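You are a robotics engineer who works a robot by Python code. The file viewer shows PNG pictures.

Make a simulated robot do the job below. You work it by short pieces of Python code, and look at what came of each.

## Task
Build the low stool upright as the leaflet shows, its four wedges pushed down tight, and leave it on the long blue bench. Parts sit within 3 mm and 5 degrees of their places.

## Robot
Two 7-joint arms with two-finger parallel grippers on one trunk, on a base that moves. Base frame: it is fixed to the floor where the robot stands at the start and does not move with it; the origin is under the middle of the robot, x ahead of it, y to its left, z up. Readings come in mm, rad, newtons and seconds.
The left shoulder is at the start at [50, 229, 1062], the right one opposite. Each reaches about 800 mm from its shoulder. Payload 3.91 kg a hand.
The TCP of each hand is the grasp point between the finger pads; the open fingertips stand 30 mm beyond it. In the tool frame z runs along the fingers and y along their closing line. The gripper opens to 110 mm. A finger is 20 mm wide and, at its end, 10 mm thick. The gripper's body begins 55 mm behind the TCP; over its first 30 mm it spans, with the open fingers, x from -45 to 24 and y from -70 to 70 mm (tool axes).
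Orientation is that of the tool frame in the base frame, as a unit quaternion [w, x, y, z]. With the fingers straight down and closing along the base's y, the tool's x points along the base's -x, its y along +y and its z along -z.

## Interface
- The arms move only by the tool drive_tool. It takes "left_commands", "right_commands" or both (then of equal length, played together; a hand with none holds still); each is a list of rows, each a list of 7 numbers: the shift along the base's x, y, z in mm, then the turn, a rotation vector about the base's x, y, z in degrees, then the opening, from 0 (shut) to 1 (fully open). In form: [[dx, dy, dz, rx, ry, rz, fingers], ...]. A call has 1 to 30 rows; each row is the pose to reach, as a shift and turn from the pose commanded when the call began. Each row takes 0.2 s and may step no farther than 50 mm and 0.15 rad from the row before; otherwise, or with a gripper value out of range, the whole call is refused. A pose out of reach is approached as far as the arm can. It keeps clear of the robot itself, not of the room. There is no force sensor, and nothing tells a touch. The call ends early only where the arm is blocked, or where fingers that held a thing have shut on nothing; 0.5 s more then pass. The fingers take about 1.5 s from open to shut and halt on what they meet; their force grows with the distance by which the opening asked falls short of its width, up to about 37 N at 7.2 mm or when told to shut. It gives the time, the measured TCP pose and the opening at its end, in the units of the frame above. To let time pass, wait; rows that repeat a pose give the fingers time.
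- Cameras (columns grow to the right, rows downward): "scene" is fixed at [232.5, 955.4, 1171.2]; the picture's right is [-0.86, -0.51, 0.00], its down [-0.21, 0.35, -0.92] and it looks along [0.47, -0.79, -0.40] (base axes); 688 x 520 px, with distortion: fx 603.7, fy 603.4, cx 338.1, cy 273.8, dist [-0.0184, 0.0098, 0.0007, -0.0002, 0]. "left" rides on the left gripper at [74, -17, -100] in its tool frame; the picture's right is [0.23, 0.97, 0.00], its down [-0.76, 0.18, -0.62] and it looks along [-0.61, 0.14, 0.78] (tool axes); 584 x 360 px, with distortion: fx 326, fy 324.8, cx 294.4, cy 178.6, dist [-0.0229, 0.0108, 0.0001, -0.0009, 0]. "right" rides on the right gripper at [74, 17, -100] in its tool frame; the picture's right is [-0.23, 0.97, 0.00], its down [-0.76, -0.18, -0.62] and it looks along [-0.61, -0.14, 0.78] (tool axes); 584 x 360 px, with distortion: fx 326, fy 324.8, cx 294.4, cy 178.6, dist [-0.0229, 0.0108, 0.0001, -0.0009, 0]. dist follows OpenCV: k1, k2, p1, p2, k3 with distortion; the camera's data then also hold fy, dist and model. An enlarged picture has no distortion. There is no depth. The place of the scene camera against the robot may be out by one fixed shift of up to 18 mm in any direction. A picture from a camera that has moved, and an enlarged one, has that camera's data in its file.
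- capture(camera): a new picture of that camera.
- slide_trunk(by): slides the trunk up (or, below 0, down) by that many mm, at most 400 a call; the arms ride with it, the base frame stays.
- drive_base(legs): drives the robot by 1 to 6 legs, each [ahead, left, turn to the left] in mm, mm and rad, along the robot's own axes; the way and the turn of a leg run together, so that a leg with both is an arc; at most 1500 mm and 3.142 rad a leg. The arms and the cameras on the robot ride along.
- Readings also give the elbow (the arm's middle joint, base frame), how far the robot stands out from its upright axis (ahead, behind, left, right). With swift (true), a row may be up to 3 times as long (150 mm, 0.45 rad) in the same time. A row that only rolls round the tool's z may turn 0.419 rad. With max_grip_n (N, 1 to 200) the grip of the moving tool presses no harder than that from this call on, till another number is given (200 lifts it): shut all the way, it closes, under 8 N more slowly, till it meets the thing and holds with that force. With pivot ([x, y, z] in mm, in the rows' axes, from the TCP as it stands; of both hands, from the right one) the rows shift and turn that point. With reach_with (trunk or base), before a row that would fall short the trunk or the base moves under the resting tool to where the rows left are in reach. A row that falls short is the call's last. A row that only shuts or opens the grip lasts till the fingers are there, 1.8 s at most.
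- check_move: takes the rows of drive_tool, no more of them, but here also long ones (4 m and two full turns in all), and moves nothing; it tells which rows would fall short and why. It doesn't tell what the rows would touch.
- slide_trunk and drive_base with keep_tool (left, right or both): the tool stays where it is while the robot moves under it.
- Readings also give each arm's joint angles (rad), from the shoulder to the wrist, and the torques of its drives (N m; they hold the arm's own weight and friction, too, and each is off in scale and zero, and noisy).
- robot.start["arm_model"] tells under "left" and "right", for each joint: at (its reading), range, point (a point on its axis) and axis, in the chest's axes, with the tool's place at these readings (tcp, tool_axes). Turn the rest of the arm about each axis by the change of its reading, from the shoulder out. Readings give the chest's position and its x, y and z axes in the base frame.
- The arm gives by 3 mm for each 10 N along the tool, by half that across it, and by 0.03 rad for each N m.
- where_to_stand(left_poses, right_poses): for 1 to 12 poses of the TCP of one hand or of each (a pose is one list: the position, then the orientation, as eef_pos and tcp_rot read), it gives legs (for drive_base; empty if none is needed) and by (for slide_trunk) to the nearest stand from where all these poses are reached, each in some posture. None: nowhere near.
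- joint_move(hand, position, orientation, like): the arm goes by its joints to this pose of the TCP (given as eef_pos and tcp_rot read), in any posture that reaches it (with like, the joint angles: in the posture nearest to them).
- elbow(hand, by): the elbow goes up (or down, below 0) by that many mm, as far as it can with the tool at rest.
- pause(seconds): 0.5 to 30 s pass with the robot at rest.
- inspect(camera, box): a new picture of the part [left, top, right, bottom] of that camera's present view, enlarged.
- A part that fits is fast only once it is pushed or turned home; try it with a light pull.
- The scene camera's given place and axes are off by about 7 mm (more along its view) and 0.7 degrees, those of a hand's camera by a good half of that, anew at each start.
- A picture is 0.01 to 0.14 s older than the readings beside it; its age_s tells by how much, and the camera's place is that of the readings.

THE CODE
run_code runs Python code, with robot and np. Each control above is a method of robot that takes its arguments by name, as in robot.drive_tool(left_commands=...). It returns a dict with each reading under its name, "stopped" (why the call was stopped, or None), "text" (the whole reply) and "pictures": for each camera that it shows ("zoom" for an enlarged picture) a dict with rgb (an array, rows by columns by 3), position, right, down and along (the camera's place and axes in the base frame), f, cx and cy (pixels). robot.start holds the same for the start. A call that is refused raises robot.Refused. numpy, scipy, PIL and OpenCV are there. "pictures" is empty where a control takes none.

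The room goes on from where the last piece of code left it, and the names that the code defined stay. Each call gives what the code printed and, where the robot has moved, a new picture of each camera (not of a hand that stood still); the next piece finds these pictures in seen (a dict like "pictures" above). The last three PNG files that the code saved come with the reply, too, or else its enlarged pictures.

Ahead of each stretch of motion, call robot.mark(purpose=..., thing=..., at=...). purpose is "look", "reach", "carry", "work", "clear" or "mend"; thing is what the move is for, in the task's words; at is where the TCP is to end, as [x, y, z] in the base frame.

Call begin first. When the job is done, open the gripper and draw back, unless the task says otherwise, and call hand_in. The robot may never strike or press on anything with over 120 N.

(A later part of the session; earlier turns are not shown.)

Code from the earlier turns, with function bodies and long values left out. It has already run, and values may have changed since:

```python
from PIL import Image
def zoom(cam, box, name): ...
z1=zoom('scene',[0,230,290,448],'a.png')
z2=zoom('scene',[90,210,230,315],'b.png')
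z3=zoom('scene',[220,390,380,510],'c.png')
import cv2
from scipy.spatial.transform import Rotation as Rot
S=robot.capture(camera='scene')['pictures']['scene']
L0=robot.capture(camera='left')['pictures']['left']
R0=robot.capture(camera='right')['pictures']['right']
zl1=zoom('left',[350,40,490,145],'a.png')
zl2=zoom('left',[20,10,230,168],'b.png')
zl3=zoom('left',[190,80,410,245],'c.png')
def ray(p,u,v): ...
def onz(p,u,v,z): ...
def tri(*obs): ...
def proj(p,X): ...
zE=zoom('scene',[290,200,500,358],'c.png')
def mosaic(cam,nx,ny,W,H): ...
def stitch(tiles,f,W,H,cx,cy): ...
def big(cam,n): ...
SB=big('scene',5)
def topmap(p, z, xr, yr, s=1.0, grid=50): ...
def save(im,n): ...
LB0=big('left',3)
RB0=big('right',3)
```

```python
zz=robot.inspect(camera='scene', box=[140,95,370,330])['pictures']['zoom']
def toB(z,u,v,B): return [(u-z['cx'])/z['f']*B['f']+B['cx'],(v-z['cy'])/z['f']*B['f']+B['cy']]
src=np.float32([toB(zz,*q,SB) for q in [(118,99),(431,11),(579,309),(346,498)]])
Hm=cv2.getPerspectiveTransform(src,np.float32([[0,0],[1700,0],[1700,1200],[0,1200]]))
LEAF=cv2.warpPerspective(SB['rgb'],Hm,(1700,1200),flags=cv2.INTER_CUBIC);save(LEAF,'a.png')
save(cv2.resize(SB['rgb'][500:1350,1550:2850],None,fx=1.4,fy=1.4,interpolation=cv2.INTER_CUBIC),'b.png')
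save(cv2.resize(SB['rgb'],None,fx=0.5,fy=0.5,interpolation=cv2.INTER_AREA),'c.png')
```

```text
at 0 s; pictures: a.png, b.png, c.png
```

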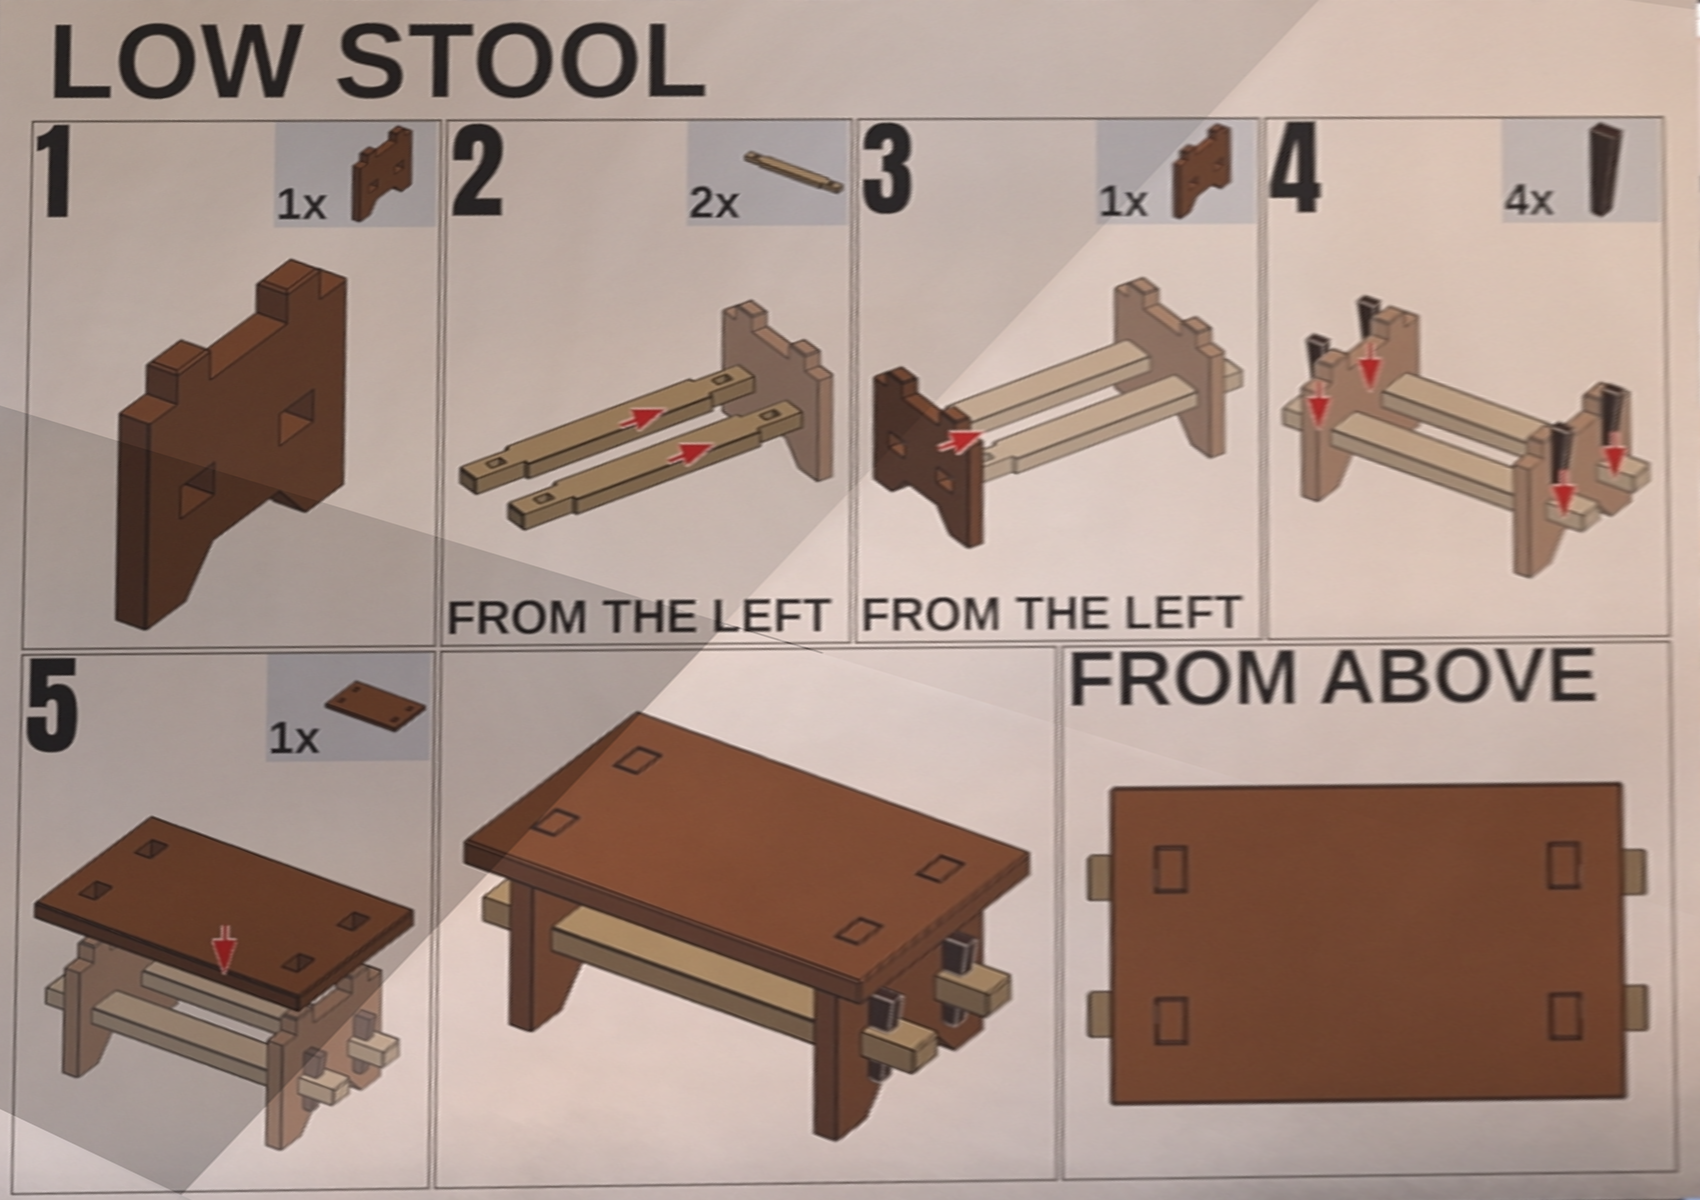

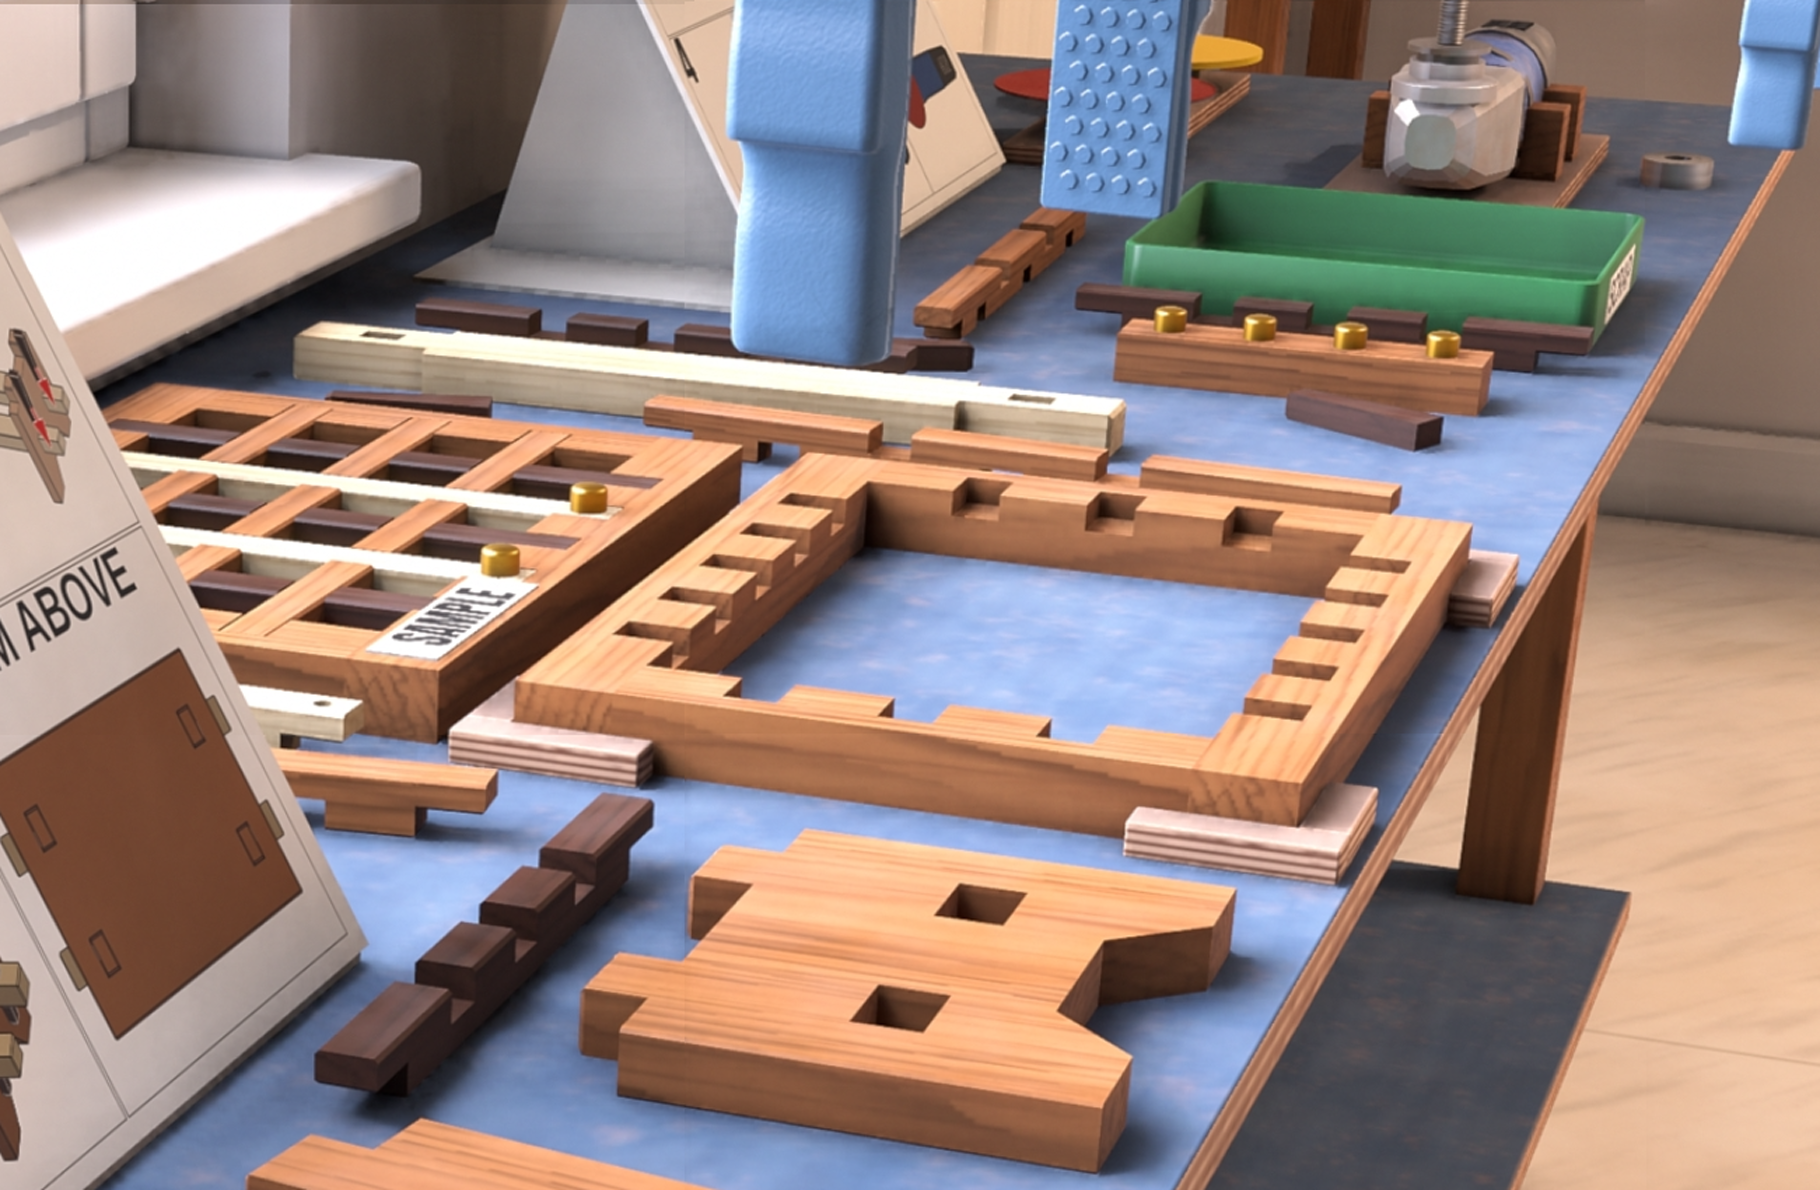

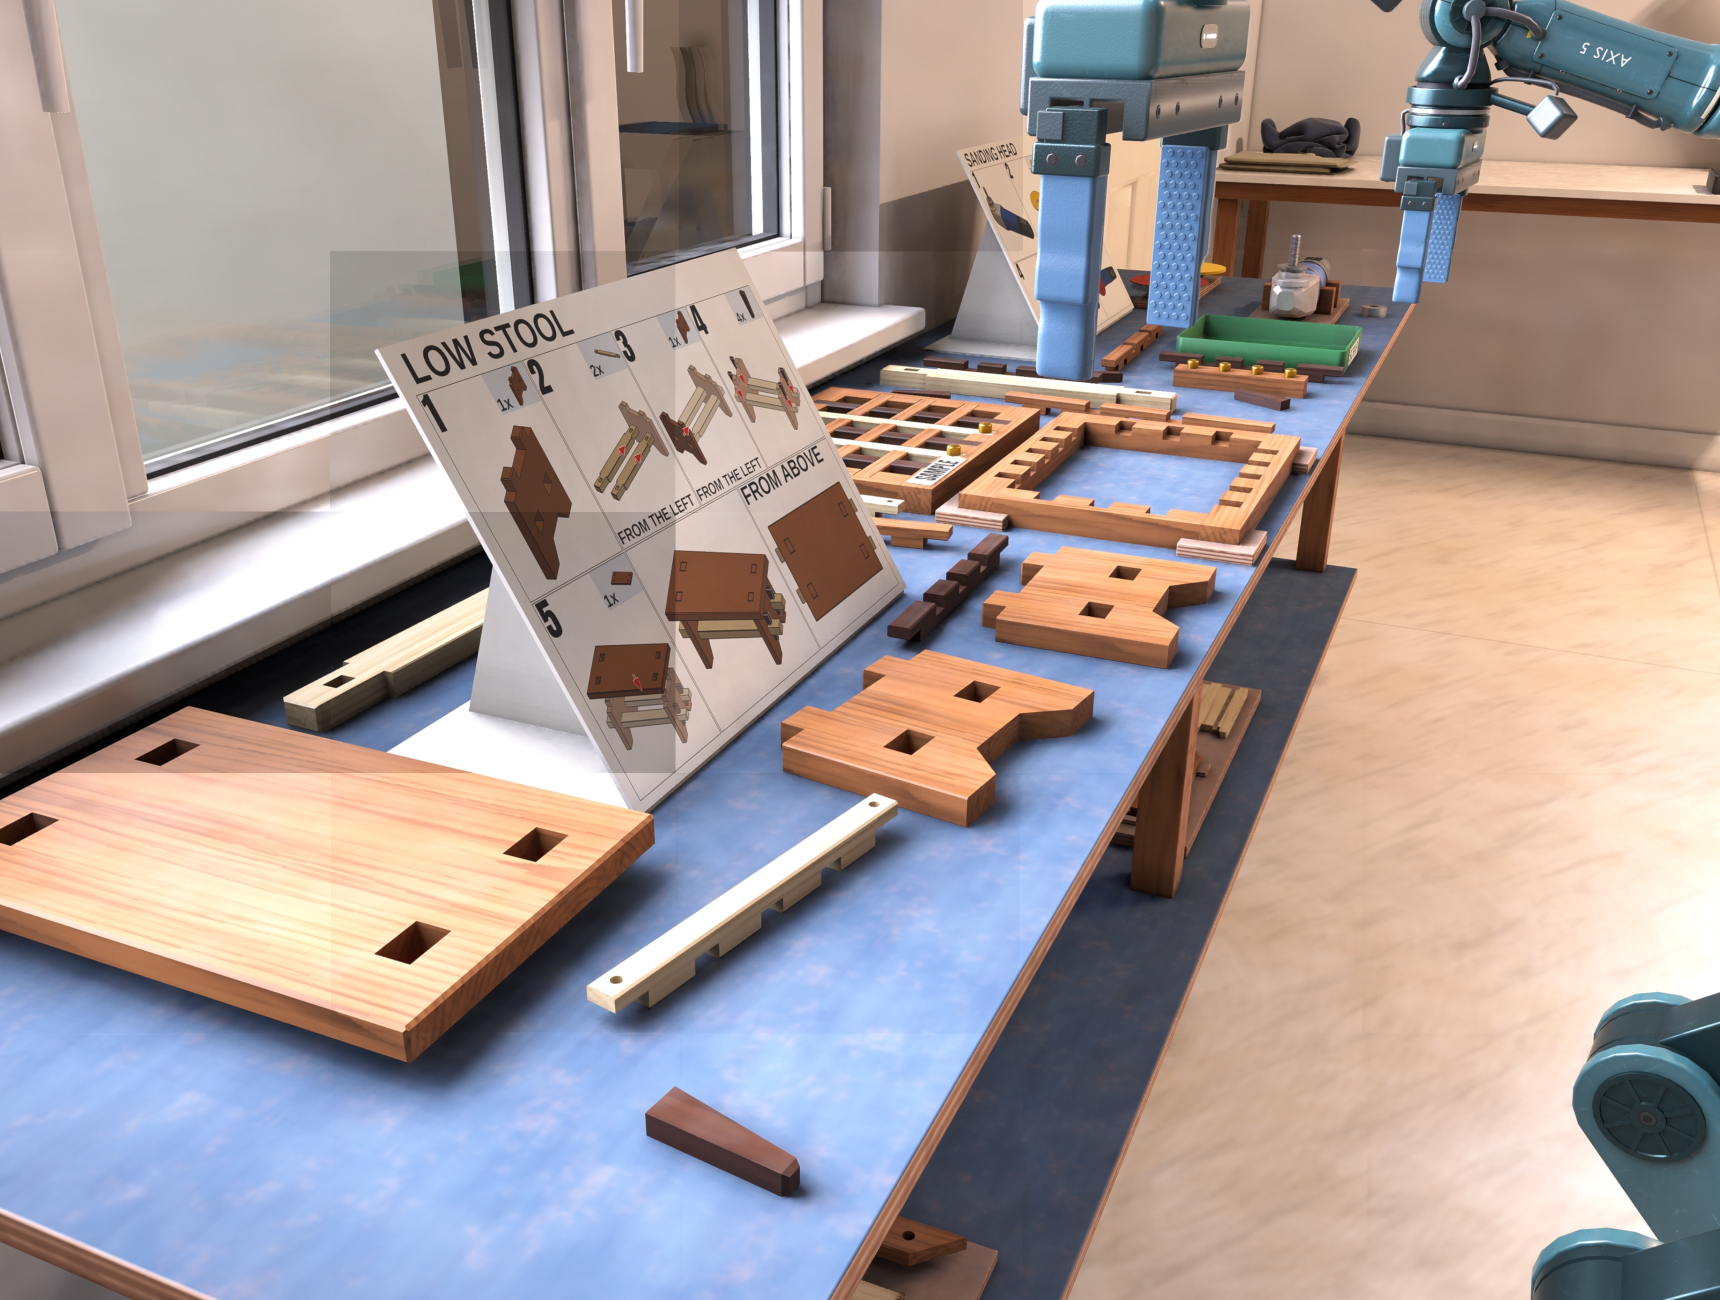

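```python
def qR(q): return Rot.from_quat([q[1],q[2],q[3],q[0]]).as_matrix()
def Rq(R):
    q=Rot.from_matrix(R).as_quat(); return [float(q[3]),float(q[0]),float(q[1]),float(q[2])]
def drawpts(p,pts,col=(255,0,0),s=1):
    im=cv2.resize(p['rgb'],None,fx=s,fy=s,interpolation=cv2.INTER_CUBIC).copy()
    for u,v in proj(p,pts): cv2.drawMarker(im,(int(round(u*s)),int(round(v*s))),col,cv2.MARKER_CROSS,9,1)
    return im
st=robot.start
tips=np.array([[x,y,30] for x in(-10,10) for y in(-55,55,-65,65)])
zf1=zoom('scene',[395,70,510,157],'a.png'); save(drawpts(zf1,st['left_eef_pos']+tips@qR(st['left_tcp_rot']).T),'a.png')
zf2=zoom('scene',[515,45,630,132],'b.png'); save(drawpts(zf2,st['right_eef_pos']+tips@qR(st['right_tcp_rot']).T),'b.png')
a=drawpts(LB0,st['left_eef_pos']+tips@qR(st['left_tcp_rot']).T)[150:600,300:1450]
b=drawpts(RB0,st['right_eef_pos']+tips@qR(st['right_tcp_rot']).T)[150:600,300:1450]
save(np.vstack([a,b]),'c.png')
dn=[0,0,1,0]
for pos in ([1000,300,760],[1000,100,760],[900,-790,760],[1090,-680,760],[700,-800,760],[800,0,760],[850,0,760],[900,0,760],[950,0,760]):
    print(pos, robot.where_to_stand(left_poses=[pos+dn])['text'])
```

```text
[1000, 300, 760] legs: None
by: None
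[1000, 100, 760] legs: [[225.0, 0.0, 0.0], [0.0, 0.0, -1.047]]
by: -100.0
[900, -790, 760] legs: [[300.0, -825.0, 0.0], [0.0, 0.0, -0.524]]
by: 0.0
[1090, -680, 760] legs: [[300.0, -675.0, 0.0], [0.0, 0.0, -1.047]]
by: -100.0
[700, -800, 760] legs: [[300.0, -750.0, 0.0]]
by: 0.0
[800, 0, 760] legs: [[225.0, -150.0, 0.0], [0.0, 0.0, -0.262]]
by: 0.0
[850, 0, 760] legs: [[225.0, -75.0, 0.0], [0.0, 0.0, -0.524]]
by: 0.0
[900, 0, 760] legs: [[225.0, 0.0, 0.0], [0.0, 0.0, -1.047]]
by: 0.0
[950, 0, 760] legs: [[225.0, -75.0, 0.0], [0.0, 0.0, -1.047]]
by: -100.0
at 0 s; pictures: scene, a.png, b.png, c.png
```

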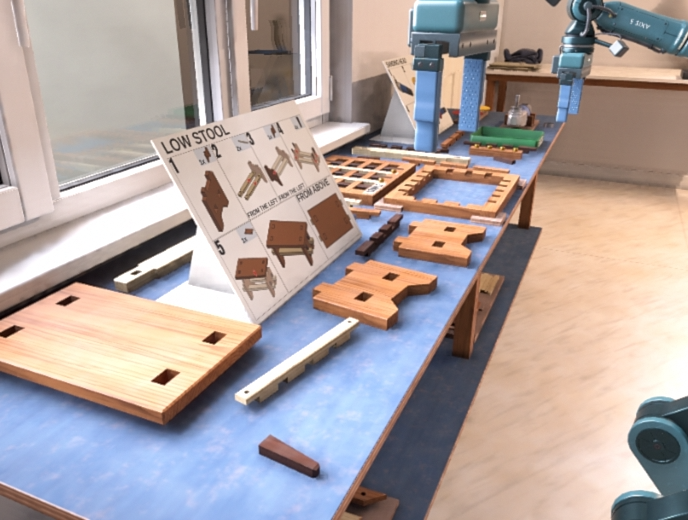

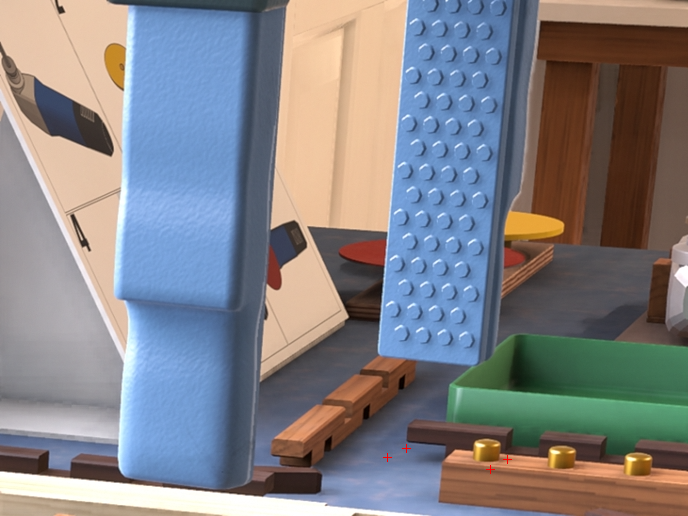

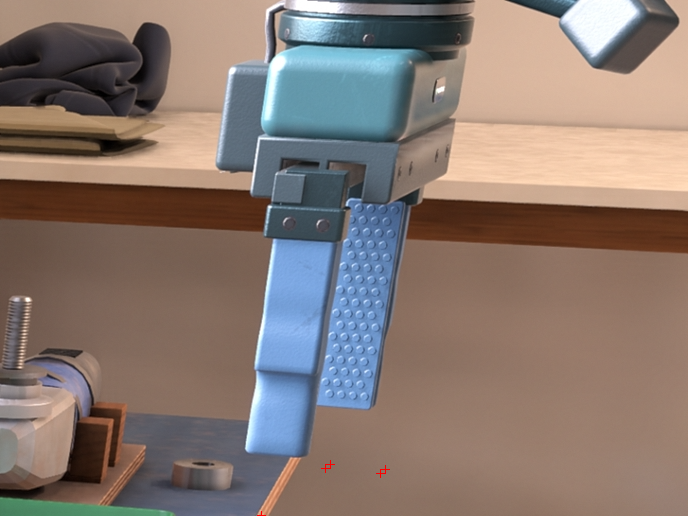

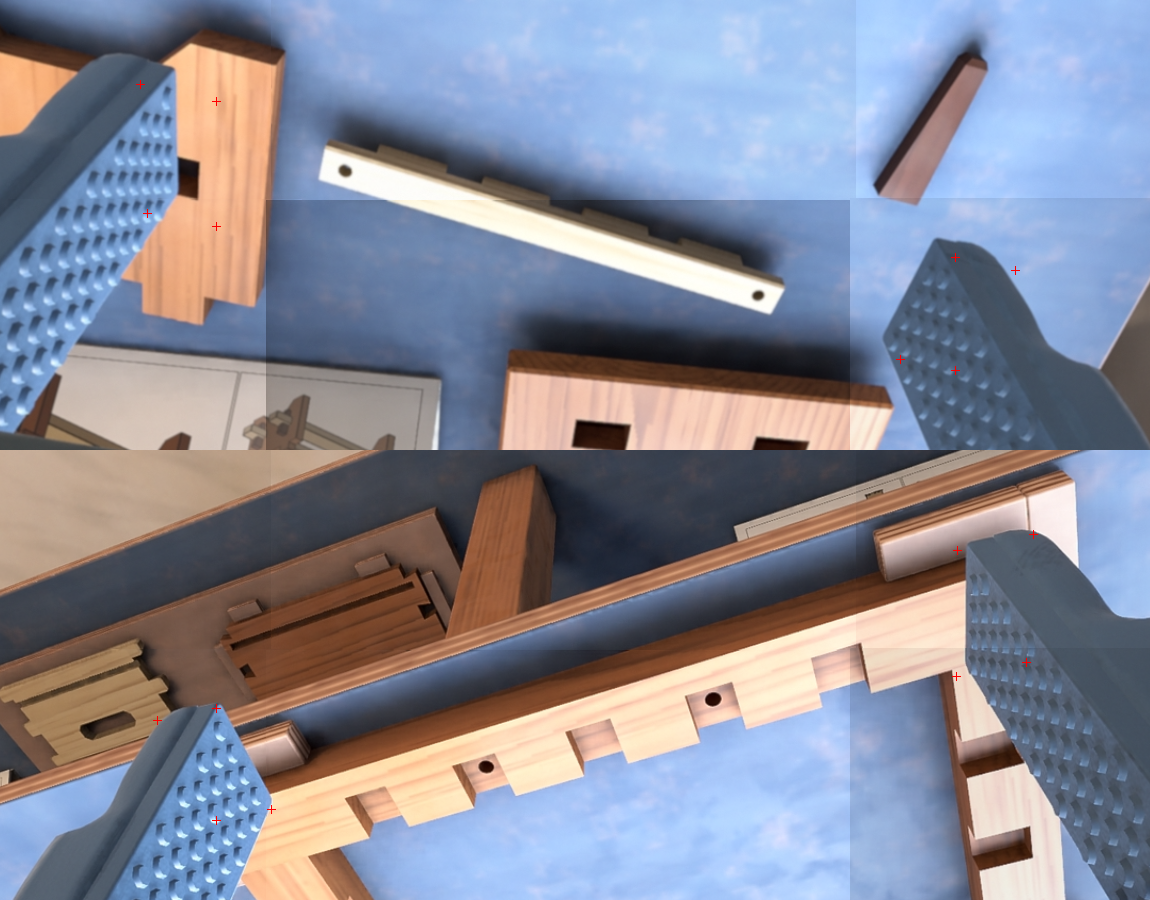

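```python
def crop(p,box,s=1.0):
    x0,y0,x1,y1=[int(b) for b in box]
    M=np.array([[s,0,-x0*s],[0,s,-y0*s]],float)
    q=dict(p); q['rgb']=cv2.warpAffine(p['rgb'],M,(int((x1-x0)*s),int((y1-y0)*s)),flags=cv2.INTER_CUBIC)
    q['f']=p['f']*s; q['cx']=(p['cx']-x0)*s; q['cy']=(p['cy']-y0)*s
    if 'fy' in p: q['fy']=p['fy']*s
    return q
cA=crop(SB,[1540,1270,2220,1680],2);save(cA['rgb'],'a.png')
cB=crop(SB,[1930,1060,2470,1360],2);save(cB['rgb'],'b.png')
```

```text
at 0 s; pictures: a.png, b.png
```

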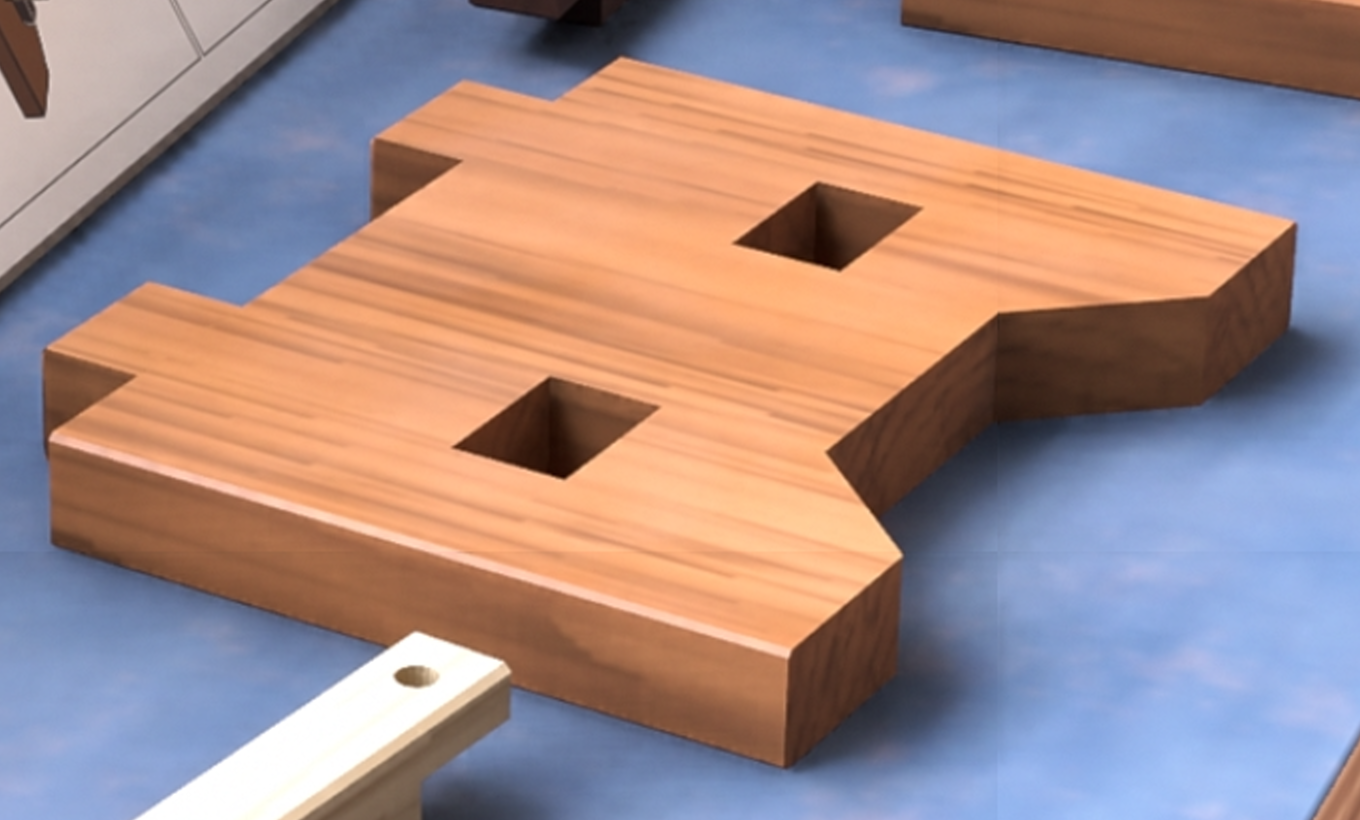

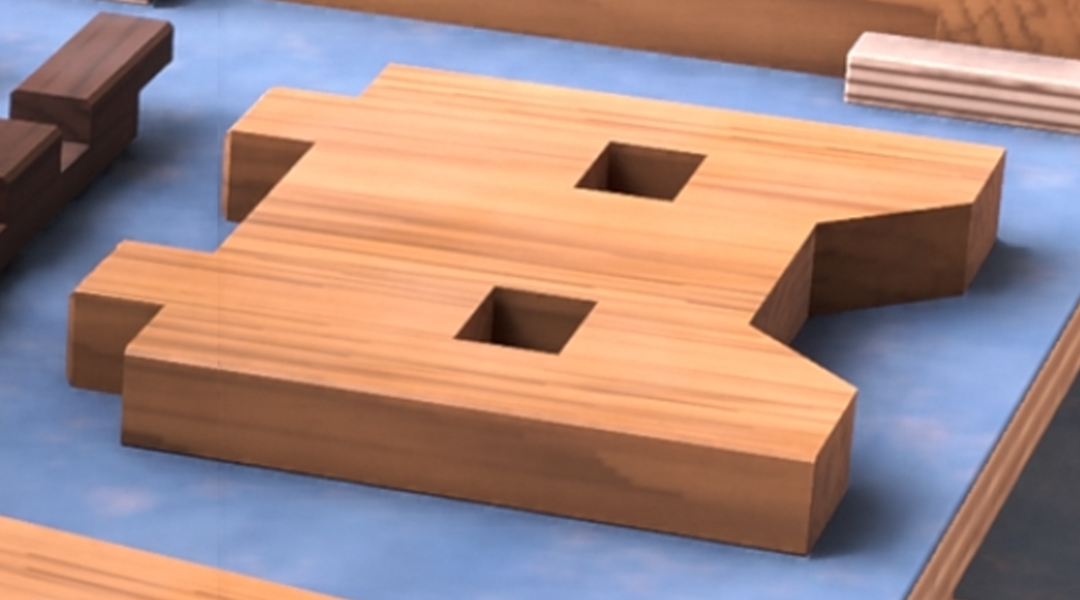

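```python
from scipy.optimize import least_squares
for p in (S,SB,cA,cB,z1,z2,z3,zE,zf1,zf2,zz): p['cam']='scene'
for p in (L0,LB0,zl1,zl2,zl3): p['cam']='left'
for p in (R0,RB0): p['cam']='right'
P={};PR={}
def par(n,v,s):
    v=np.atleast_1d(np.array(v,float)); P[n]=v.copy(); PR[n]=(v.copy(),np.ones_like(v)*np.array(s,float))
def rv(v): return Rot.from_rotvec(np.radians(np.array(v,float))).as_matrix()
def Rz(a): return rv([0,0,a])
def Ry(a): return rv([0,a,0])
def Rx(a): return rv([a,0,0])
par('scene',[0]*6,[12,12,14,.5,.5,.5]);par('left',[0]*6,[2.5,2.5,3,.3,.3,.3]);par('right',[0]*6,[2.5,2.5,3,.3,.3,.3])
def camR(p):
    R=np.stack([p['right'],p['down'],p['along']],1); U,_,V=np.linalg.svd(R); return U@V
def cal(p,Q=None):
    Q=Q or P
    if p.get('cal'): return p
    c=Q[p['cam']].copy()
    if p.get('id') in Q: c=c+Q[p['id']]
    R=camR(p); q=dict(p); q['position']=np.array(p['position'])+R@c[:3]; R=R@rv(c[3:])
    q['right'],q['down'],q['along']=R.T; q['cal']=True
    return q
OBS=[]
def ob(p,fn,uv,s=0.6,tag=''):  # s in mrad
    OBS.append(({k:v for k,v in p.items() if k!='rgb'},fn,np.atleast_2d(np.array(uv,float)),s,tag))
def solve(names=None,obs=None,extra=None,show=True):
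    names=names or list(P); obs=OBS if obs is None else obs
    sz=[len(P[n]) for n in names]; ix=np.cumsum([0]+sz)
    def un(x):
        Q=dict(P)
        for i,n in enumerate(names): Q[n]=x[ix[i]:ix[i+1]]
        return Q
    def res(x):
        Q=un(x); r=[(Q[n]-PR[n][0])/PR[n][1] for n in names]
        for o in obs: r.append(ores(o,Q).ravel()/o[3])
        if extra: r.append(np.atleast_1d(extra(Q)))
        return np.concatenate(r)
    s=least_squares(res,np.concatenate([P[n] for n in names]),loss='soft_l1',f_scale=2.,x_scale='jac')
    P.update(un(s.x)); sd=np.sqrt(np.diag(np.linalg.pinv(s.jac.T@s.jac)))
    if show:
        for i,n in enumerate(names):
            if not n.startswith('_'): print(n,np.array2string(P[n],precision=2),'+-',np.array2string(sd[ix[i]:ix[i+1]],precision=2))
def ores(o,Q):
    p,fn,uv,s,tag=o
    d=(proj(cal(p,Q),fn(Q))-uv[:,:2])/p['f']*1000
    return d if uv.shape[1]==2 else (d*uv[:,2:]).sum(1)
def rep(obs=None):
    for o in (OBS if obs is None else obs): 
        r=ores(o,P); print(o[4],o[0]['cam'],'rms mrad %.2f max %.2f'%(np.sqrt((r**2).mean()),abs(r).max()))
par('zb',735,30)
# end: W/2,H,T,foot inner u,notch half,notch h,tenon in,tenon out,tenon top,mort in,mort out,mort lo,mort hi
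par('end',[85,135,22,50,27,32,32,62,155,31,63,57,79],20)
par('A',[560,170,0],[50,50,20]);par('B',[560,-130,6],[50,50,20])
def endpts(Q):
    W,H,T,fi,nh,nz,ti,to,tt,mi,mo,ml,mh=Q['end']
    return np.array([[W,0],[fi,0],[nh,nz],[-nh,nz],[-fi,0],[-W,0],[-W,H],[-to,H],[-to,tt],[-ti,tt],[-ti,H],[ti,H],[ti,tt],[to,tt],[to,H],[W,H],
      [mo,ml],[mi,ml],[mi,mh],[mo,mh],[-mi,ml],[-mo,ml],[-mo,mh],[-mi,mh]])
def flat_end(n,idx,top=1):
    def f(Q):
        e=endpts(Q)[idx]; L=np.stack([e[:,1],e[:,0],np.full(len(e),top*Q['end'][2])],1)
        return L@Rz(Q[n][2]).T+[Q[n][0],Q[n][1],Q['zb'][0]]
    return f
ob(cA,flat_end('A',list(range(24))),[(789,655),(902,555),(828,452),(999,313),(1210,296),(1297,222),(620,56),(554,101),(461,79),(371,137),(463,160),(243,307),(148,281),(43,347),(136,375),(50,437),(565,479),(661,406),(551,376),(452,447),(838,270),(923,208),(818,182),(733,243)],0.3,'A')
ob(cA,flat_end('A',[0,1,3,4,5,15],0),[(785,768),(897,672),(995,422),(1201,404),(1290,327),(51,545)],0.3,'Ab')
ob(cB,flat_end('B',list(range(24))),[(814,461),(857,390),(750,323),(816,224),(972,203),(1005,149),(390,63),(357,96),(270,86),(226,130),(314,142),(216,252),(122,239),(70,291),(165,305),(125,351),(559,353),(598,301),(495,286),(454,338),(673,200),(707,154),(610,141),(574,187)],0.3,'B')
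ob(cB,flat_end('B',[0,1,3,4,5,15],0),[(807,556),(849,487),(809,315),(964,292),(997,238),(121,444)],0.3,'Bb')
ob(LB0,flat_end('A',[0,1,3,4,5,15,13,12,21,20]),[(577,214),(490,192),(287,199),(217,121),(124,98),(556,457),(503,474),(442,462),(220,244),(292,262)],1.5,'A')
ob(LB0,flat_end('A',[0,1,4,5],0),[(585,201),(500,180),(240,109),(150,86)],1.5,'Ab')
ob(RB0,flat_end('B',[5,4,21,22]),[(1610,170),(1732,131),(1688,287),(1680,336)],1.5,'B')
ob(RB0,flat_end('B',[5,4],0),[(1578,152),(1692,114)],1.5,'Bb')
def free(n,X,obs,s=1.2):
    par(n,X,100)
    for p,u,v in obs: ob(p,lambda Q,n=n:Q[n],[(u,v)],s if p['cam']!='scene' else s/2,n)
free('_h1',[623,494,750],[(SB,616*2,979*2),(LB0,1058,445)])
free('_h2',[599,288,750],[(cA,416,676),(LB0,645,320)])
free('_w1',[562,554,741],[(z3,165,238),(LB0,1217,355)])
free('_w2',[562,534,741],[(z3,216,190),(LB0,1178,345)])
free('_s1',[668,584,762],[(z1,388,428),(LB0,1193,556)])
free('_s2',[688,380,762],[(z1,619,227),(LB0,808,517)])
cF=crop(SB,[1550,500,2850,1350],1.4)
free('_pin',[700,-900,780],[(cF,1443,336),(RB0,55,758)],2)
free('_pin2',[740,-900,780],[(cF,1351,327),(RB0,117,802)],2)
free('_w3',[680,-800,750],[(cF,1418,423),(RB0,208,686)])
free('_w4',[680,-820,750],[(cF,1441,415),(RB0,165,686)])
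free('_c1',[560,-260,750],[(cF,1342,853),(RB0,1375,181)],2)
par('tip',[10,30],[.7,1.5])
def tipf(hand,r,pts):
    R=qR(r[hand+'_tcp_rot']);t=np.array(r[hand+'_eef_pos']);w=r[hand+'_grip_width']/2
    return lambda Q: np.array([[a*Q['tip'][0],b*w,Q['tip'][1]] for a,b in pts])@R.T+t
ob(zf1,tipf('left',st,[(-1,-1),(1,-1)]),[(378,358),(480,366)],1,'tipL')
ob(zf2,tipf('right',st,[(1,-1)]),[(372,409)],1,'tipR')
ob(LB0,tipf('left',st,[(1,-1),(-1,-1),(1,1),(-1,1)]),[(475,217),(478,343),(1236,387),(1183,490)],6,'tipL')
ob(RB0,tipf('right',st,[(1,-1),(-1,-1),(1,1),(-1,1)]),[(522,403),(573,499),(1267,241),(1266,365)],6,'tipR')
solve();rep()
```

```text
scene [-0.01 11.27  5.79 -0.54  0.29 -0.11] +- [1.17 1.44 2.92 0.05 0.08 0.06]
left [ 3.37  3.9   3.66  0.31  0.26 -0.23] +- [0.65 1.   1.29 0.12 0.17 0.09]
right [-1.14  0.68  0.61 -0.26  0.07 -0.03] +- [0.77 1.04 1.32 0.2  0.22 0.07]
zb [721.05] +- [1.58]
end [ 89.42 129.71  19.38  54.08  29.48  25.6   34.43  64.9  148.35  29.85
  59.63  54.83  74.8 ] +- [0.24 0.43 0.14 0.22 0.25 0.18 0.22 0.27 0.48 0.22 0.25 0.21 0.26]
A [555.06 167.53  -2.11] +- [0.67 0.98 0.1 ]
B [ 546.43 -112.09    7.  ] +- [0.75 1.12 0.1 ]
tip [ 9.74 29.87] +- [0.26 1.26]
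A scene rms mrad 0.19 max 0.53
Ab scene rms mrad 0.16 max 0.30
B scene rms mrad 0.19 max 0.55
Bb scene rms mrad 0.16 max 0.36
A left rms mrad 1.10 max 3.05
Ab left rms mrad 1.67 max 3.71
B right rms mrad 0.47 max 1.09
Bb right rms mrad 0.64 max 1.03
_h1 scene rms mrad 0.05 max 0.05
_h1 left rms mrad 0.13 max 0.19
_h2 scene rms mrad 0.09 max 0.11
_h2 left rms mrad 0.19 max 0.27
_w1 scene rms mrad 0.20 max 0.24
_w1 left rms mrad 0.62 max 0.87
_w2 scene rms mrad 0.07 max 0.09
_w2 left rms mrad 0.21 max 0.30
_s1 scene rms mrad 0.00 max 0.00
_s1 left rms mrad 0.01 max 0.01
_s2 scene rms mrad 0.27 max 0.29
_s2 left rms mrad 0.71 max 1.00
_pin scene rms mrad 0.30 max 0.31
_pin right rms mrad 0.33 max 0.45
_pin2 scene rms mrad 0.50 max 0.55
_pin2 right rms mrad 0.55 max 0.77
_w3 scene rms mrad 0.12 max 0.12
_w3 right rms mrad 0.13 max 0.18
_w4 scene rms mrad 0.01 max 0.01
_w4 right rms mrad 0.01 max 0.02
_c1 scene rms mrad 0.61 max 0.72
_c1 right rms mrad 0.60 max 0.82
tipL scene rms mrad 0.37 max 0.48
tipR scene rms mrad 0.40 max 0.46
tipL left rms mrad 2.02 max 4.66
tipR right rms mrad 1.84 max 3.61
at 0 s; pictures: none, as the robot has not moved
```

```python
cS=crop(SB,[0,1350,1400,2200],1);save(cS['rgb'],'a.png')
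cR=crop(SB,[1730,690,2630,880],2);save(cR['rgb'],'b.png')
save(topmap(cal(SB),721,(400,1200),(-1000,800),1.0,100),'c.png')
```

```text
at 0 s; pictures: a.png, b.png, c.png
```

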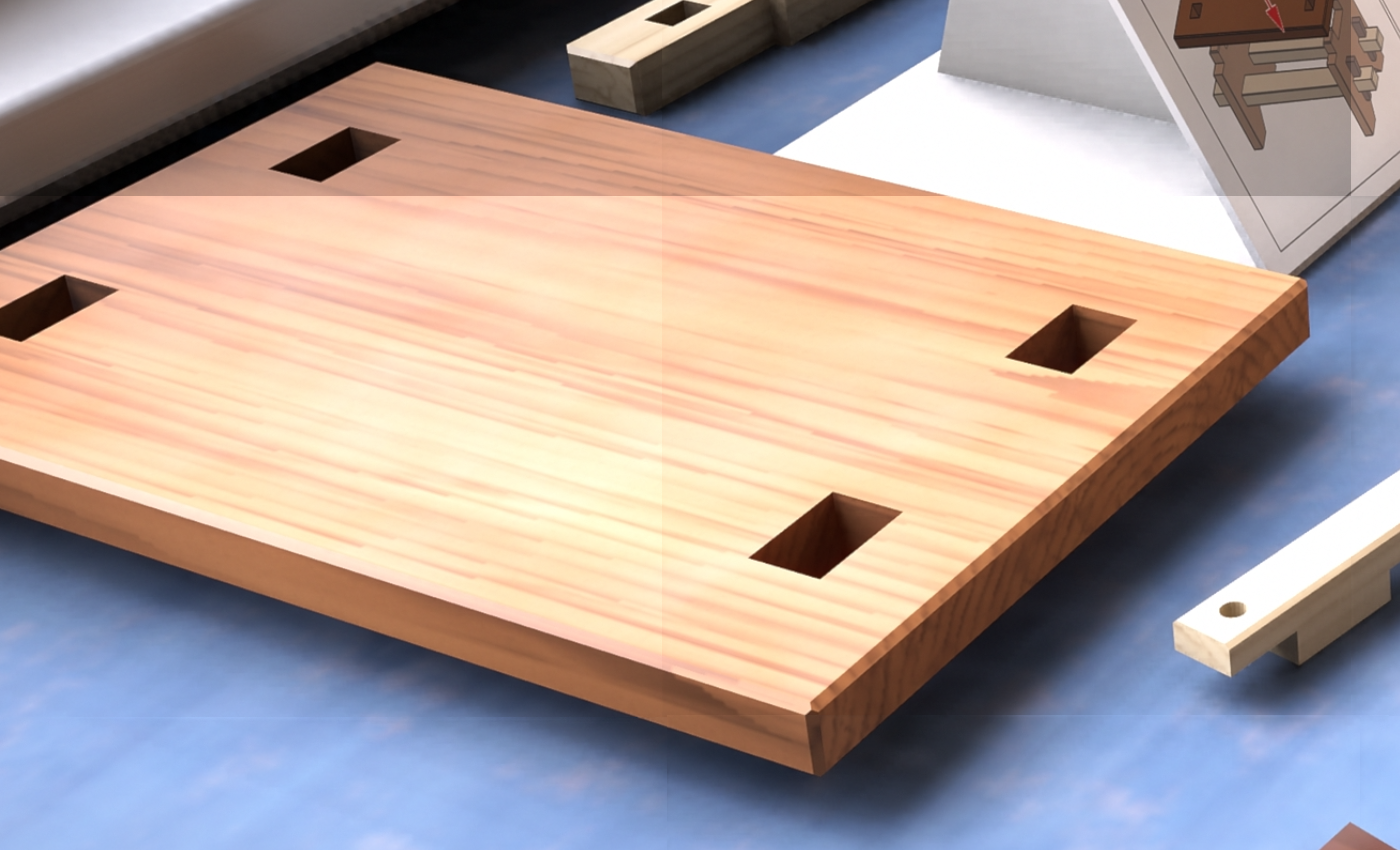

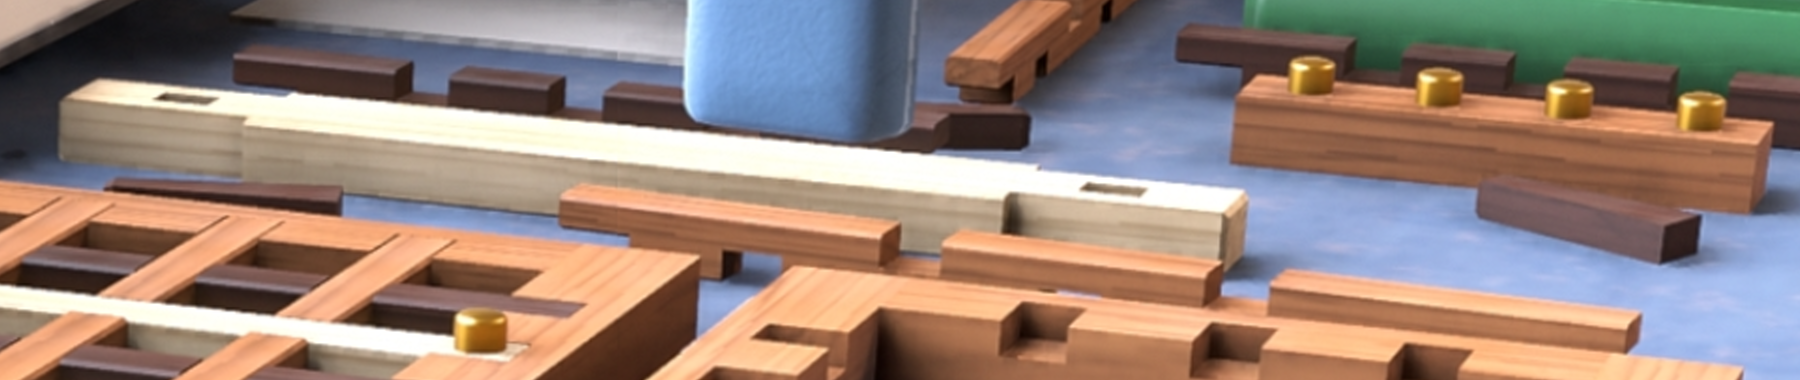

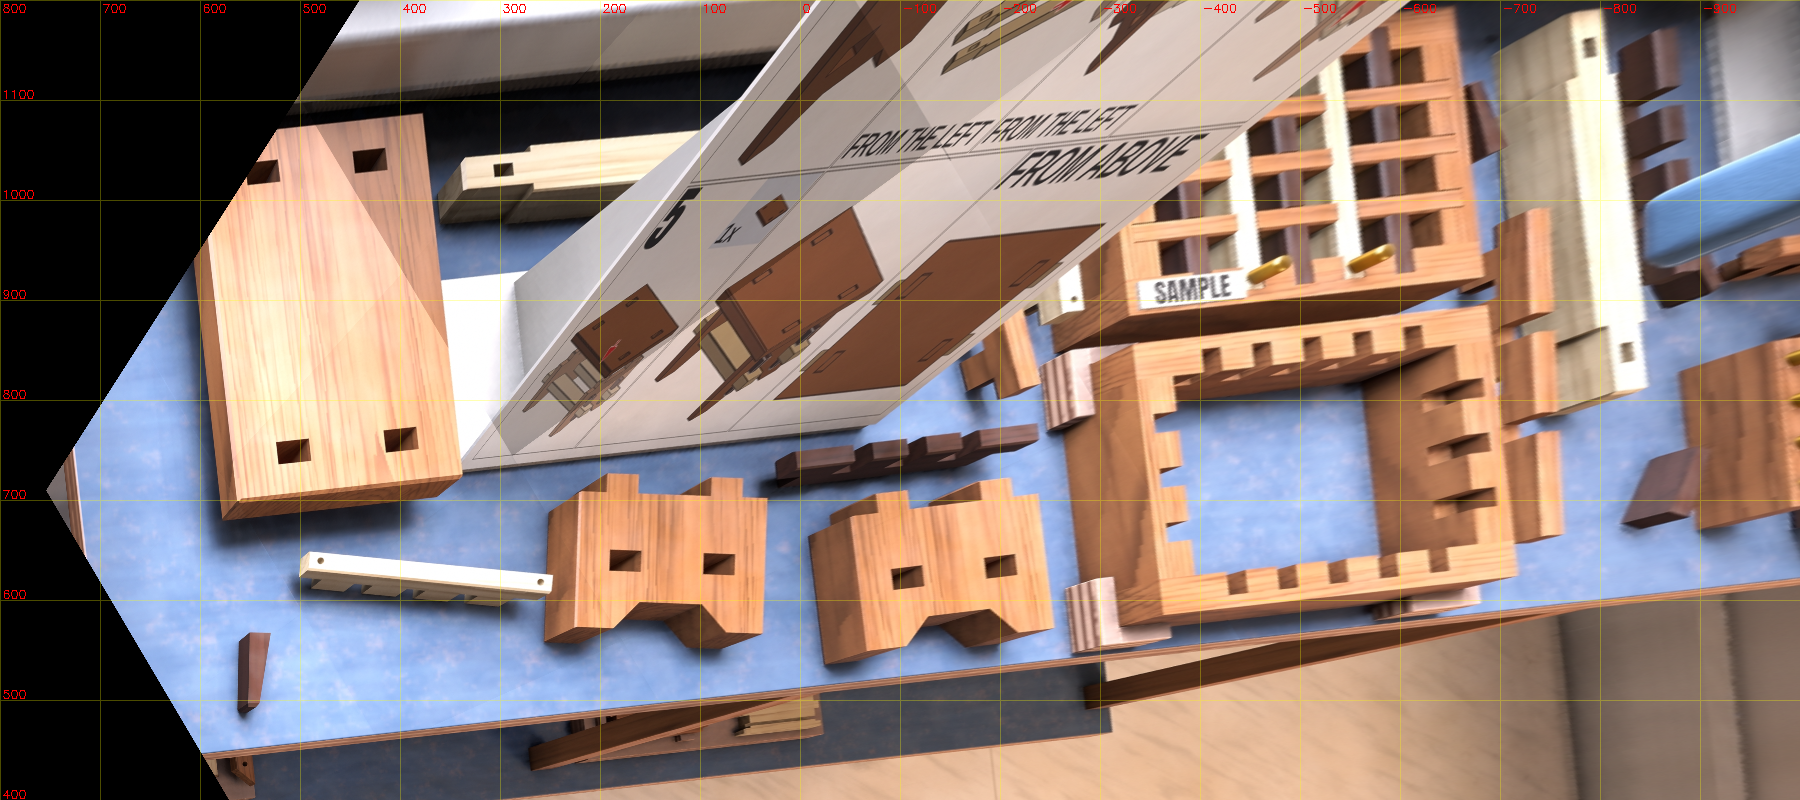

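```python
# seat: L/2,W/2,T,hole x in,hole x out,hole y in,hole y out
par('seat',[170,105,20,120,140,35,65],20);par('Sp',[850,500,6.5,38],[50,50,20,20])
def seatf(pts):
    def f(Q):
        L=np.array(pts(*Q['seat']),float)
        return L@Rz(Q['Sp'][2]).T+[Q['Sp'][0],Q['Sp'][1],Q['zb'][0]+Q['Sp'][3]]
    return f
ob(cS,seatf(lambda L,W,T,a,b,c,d:[[-b,d,0],[-b,c,0],[-a,c,0],[-a,d,0],[-b,-c,0],[-b,-d,0],[-a,-d,0],[-a,-c,0],[a,-c,0],[a,-d,0],[b,-d,0],[b,-c,0],[a,d,0],[a,c,0],[b,c,0]]),
 [(819,579),(903,512),(833,491),(748,558),(1072,374),(1138,320),(1073,304),(1004,357),(321,182),(401,140),(349,127),(268,169),(20,342),(119,289),(64,274)],0.3,'seat holes')
ob(cS,seatf(lambda L,W,T,a,b,c,d:[[-L,W,-T],[-L,-W,-T],[L-1,-W+1,0],[-L,W,-1]]),[(819,777),(1310,337),(378,61),(812,714)],0.6,'seat c')
ob(LB0,seatf(lambda L,W,T,a,b,c,d:[[-b,d,0],[-b,c,0],[-a,c,0],[-a,d,0],[-b,-c,0],[-b,-d,0],[-a,-d,0],[-a,-c,0]]),[(1110,591),(1056,586),(1047,614),(1100,619),(932,574),(875,569),(871,598),(926,603)],1.5,'seat holes')
# rail: L/2, shoulder, W/2, tenon/2, T, slot in, slot out, slot/2
par('rail',[185,120,20,15,20,140,158,6],20);par('R1',[1010,180,96],[50,50,20]);par('R2',[970,-740,10],[50,50,20])
def railf(n,pts):
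    def f(Q):
        L=np.array(pts(*Q['rail']),float)
        return L@Rz(Q[n][2]).T+[Q[n][0],Q[n][1],Q['zb'][0]]
    return f
ob(z2,railf('R1',lambda L,s,W,w,T,a,b,c:[[b,c,T],[b,-c,T],[a,-c,T],[a,c,T],[s,w,T],[s,W,T],[s,W,0],[s,-W,T],[L-1,w,T],[L-1,-w,T],[L-1,w,0]]),
  [(220,321),(194,314),(231,295),(258,302),(315,287),(331,291),(335,341),(233,270),(184,357),(117,340),(191,409)],0.4,'rail1')
ob(cR,railf('R2',lambda L,s,W,w,T,a,b,c:[[b,c,T],[a,-c,T],[-a,c,T],[-b,-c,T],[s,W,T],[-s,W,T],[-s,-W,T],[L-1,w,T],[L-1,w,0],[-L+1,w,T],[-L+1,-w,T]]),
  [(153,99),(220,98),(1079,190),(1148,188),(243,117),(1004,192),(1040,165),(61,99),(60,161),(1222,213),(1246,189)],0.4,'rail2')
solve();rep(OBS[-5:])
zb=P['zb'][0]
c3=cal(z3)
b1=onz(c3,167,274,zb);b2=onz(c3,399,379,zb);print('wedge bottom',b1,b2,np.linalg.norm(b1-b2))
for t in (11,12,13):
    print(t,[onz(c3,*q,zb+t) for q in [(165,238),(216,190),(398,340),(423,310),(412,346),(429,326)]])
cz=cal(zz)
l1=onz(cz,346,498,zb+3);l2=onz(cz,579,309,zb+3);print('leaflet base',l1,l2,np.linalg.norm(l1-l2))
def onpl(p,u,v,X,n):
    o,d=ray(p,u,v);n=np.array(n,float); return o+d*((np.array(X)-o)@n)/(d@n)
e=(l2-l1)/np.linalg.norm(l2-l1)
print('top',onpl(cz,118,99,l1,e),onpl(cz,431,11,l2,e))
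print('strut',onz(cal(z2),482,366,zb+3))
cSB=cal(SB)
print('edge',[onz(cSB,2*u,2*v,zb) for u,v in [(832,1298),(1200,668),(1408,310),(0,1210),(205,1298)]], onz(cal(LB0),1602,162,zb))
```

```text
scene [ 0.07 11.66  5.84 -0.5   0.28 -0.08] +- [1.16 1.41 2.82 0.04 0.08 0.06]
left [ 3.43  3.98  3.87  0.32  0.24 -0.26] +- [0.64 0.99 1.24 0.11 0.17 0.08]
right [-1.11  0.61  0.56 -0.3   0.06 -0.03] +- [0.76 1.04 1.32 0.2  0.22 0.07]
zb [721.23] +- [1.56]
end [ 89.42 129.72  19.41  54.1   29.49  25.6   34.44  64.91 148.35  29.86
  59.64  54.82  74.8 ] +- [0.24 0.41 0.14 0.21 0.25 0.17 0.22 0.27 0.47 0.22 0.24 0.21 0.26]
A [555.11 167.52  -2.12] +- [0.65 0.96 0.1 ]
B [ 546.54 -112.27    6.99] +- [0.75 1.1  0.1 ]
tip [ 9.74 29.85] +- [0.26 1.26]
seat [168.8  104.27  18.7  119.25 139.95  34.6   65.14] +- [0.8  0.48 0.44 0.54 0.63 0.16 0.25]
Sp [843.   506.36   6.28  33.99] +- [1.73 1.55 0.11 0.51]
rail [183.81 119.42  21.75  14.91  19.46 137.74 155.79   5.94] +- [0.71 0.56 0.36 0.31 0.33 0.63 0.66 0.26]
R1 [1007.12  179.99   94.74] +- [2.39 1.55 0.43]
R2 [ 967.31 -731.99    6.94] +- [2.39 3.42 0.4 ]
seat holes scene rms mrad 0.14 max 0.30
seat c scene rms mrad 0.43 max 0.86
seat holes left rms mrad 0.52 max 0.96
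rail1 scene rms mrad 0.23 max 0.50
rail2 scene rms mrad 0.22 max 0.60
wedge bottom [558.8 561.9 721.2] [490.1 563.1 721.2] 68.79660640159747
11 [array([558.9, 561.7, 732.2]), array([558.9, 540.7, 732.2]), array([490.6, 562.5, 732.2]), array([490.9, 551. , 732.2]), array([486.7, 562.5, 732.2]), array([486.8, 554.8, 732.2])]
12 [array([558.2, 562.6, 733.2]), array([558.1, 541.7, 733.2]), array([490. , 563.4, 733.2]), array([490.3, 551.9, 733.2]), array([486.1, 563.4, 733.2]), array([486.2, 555.8, 733.2])]
13 [array([557.4, 563.5, 734.2]), array([557.3, 542.6, 734.2]), array([489.4, 564.3, 734.2]), array([489.7, 552.9, 734.2]), array([485.5, 564.3, 734.2]), array([485.6, 556.7, 734.2])]
leaflet base [735.2 336.6 724.2] [771.6 -64.4 724.2] 402.5961945392719
top [891.2 350.7 979.8] [920.1 -50.9 983.7]
strut [912.7 290.8 724.2]
edge [array([446.1, 597.6, 721.2]), array([515.5, -37.9, 721.2]), array([  684.8, -1572.8,   721.2]), array([752.9, 726.9, 721.2]), array([645.7, 715.4, 721.2])] [438.4 689.2 721.2]
at 0 s; pictures: none, as the robot has not moved
```

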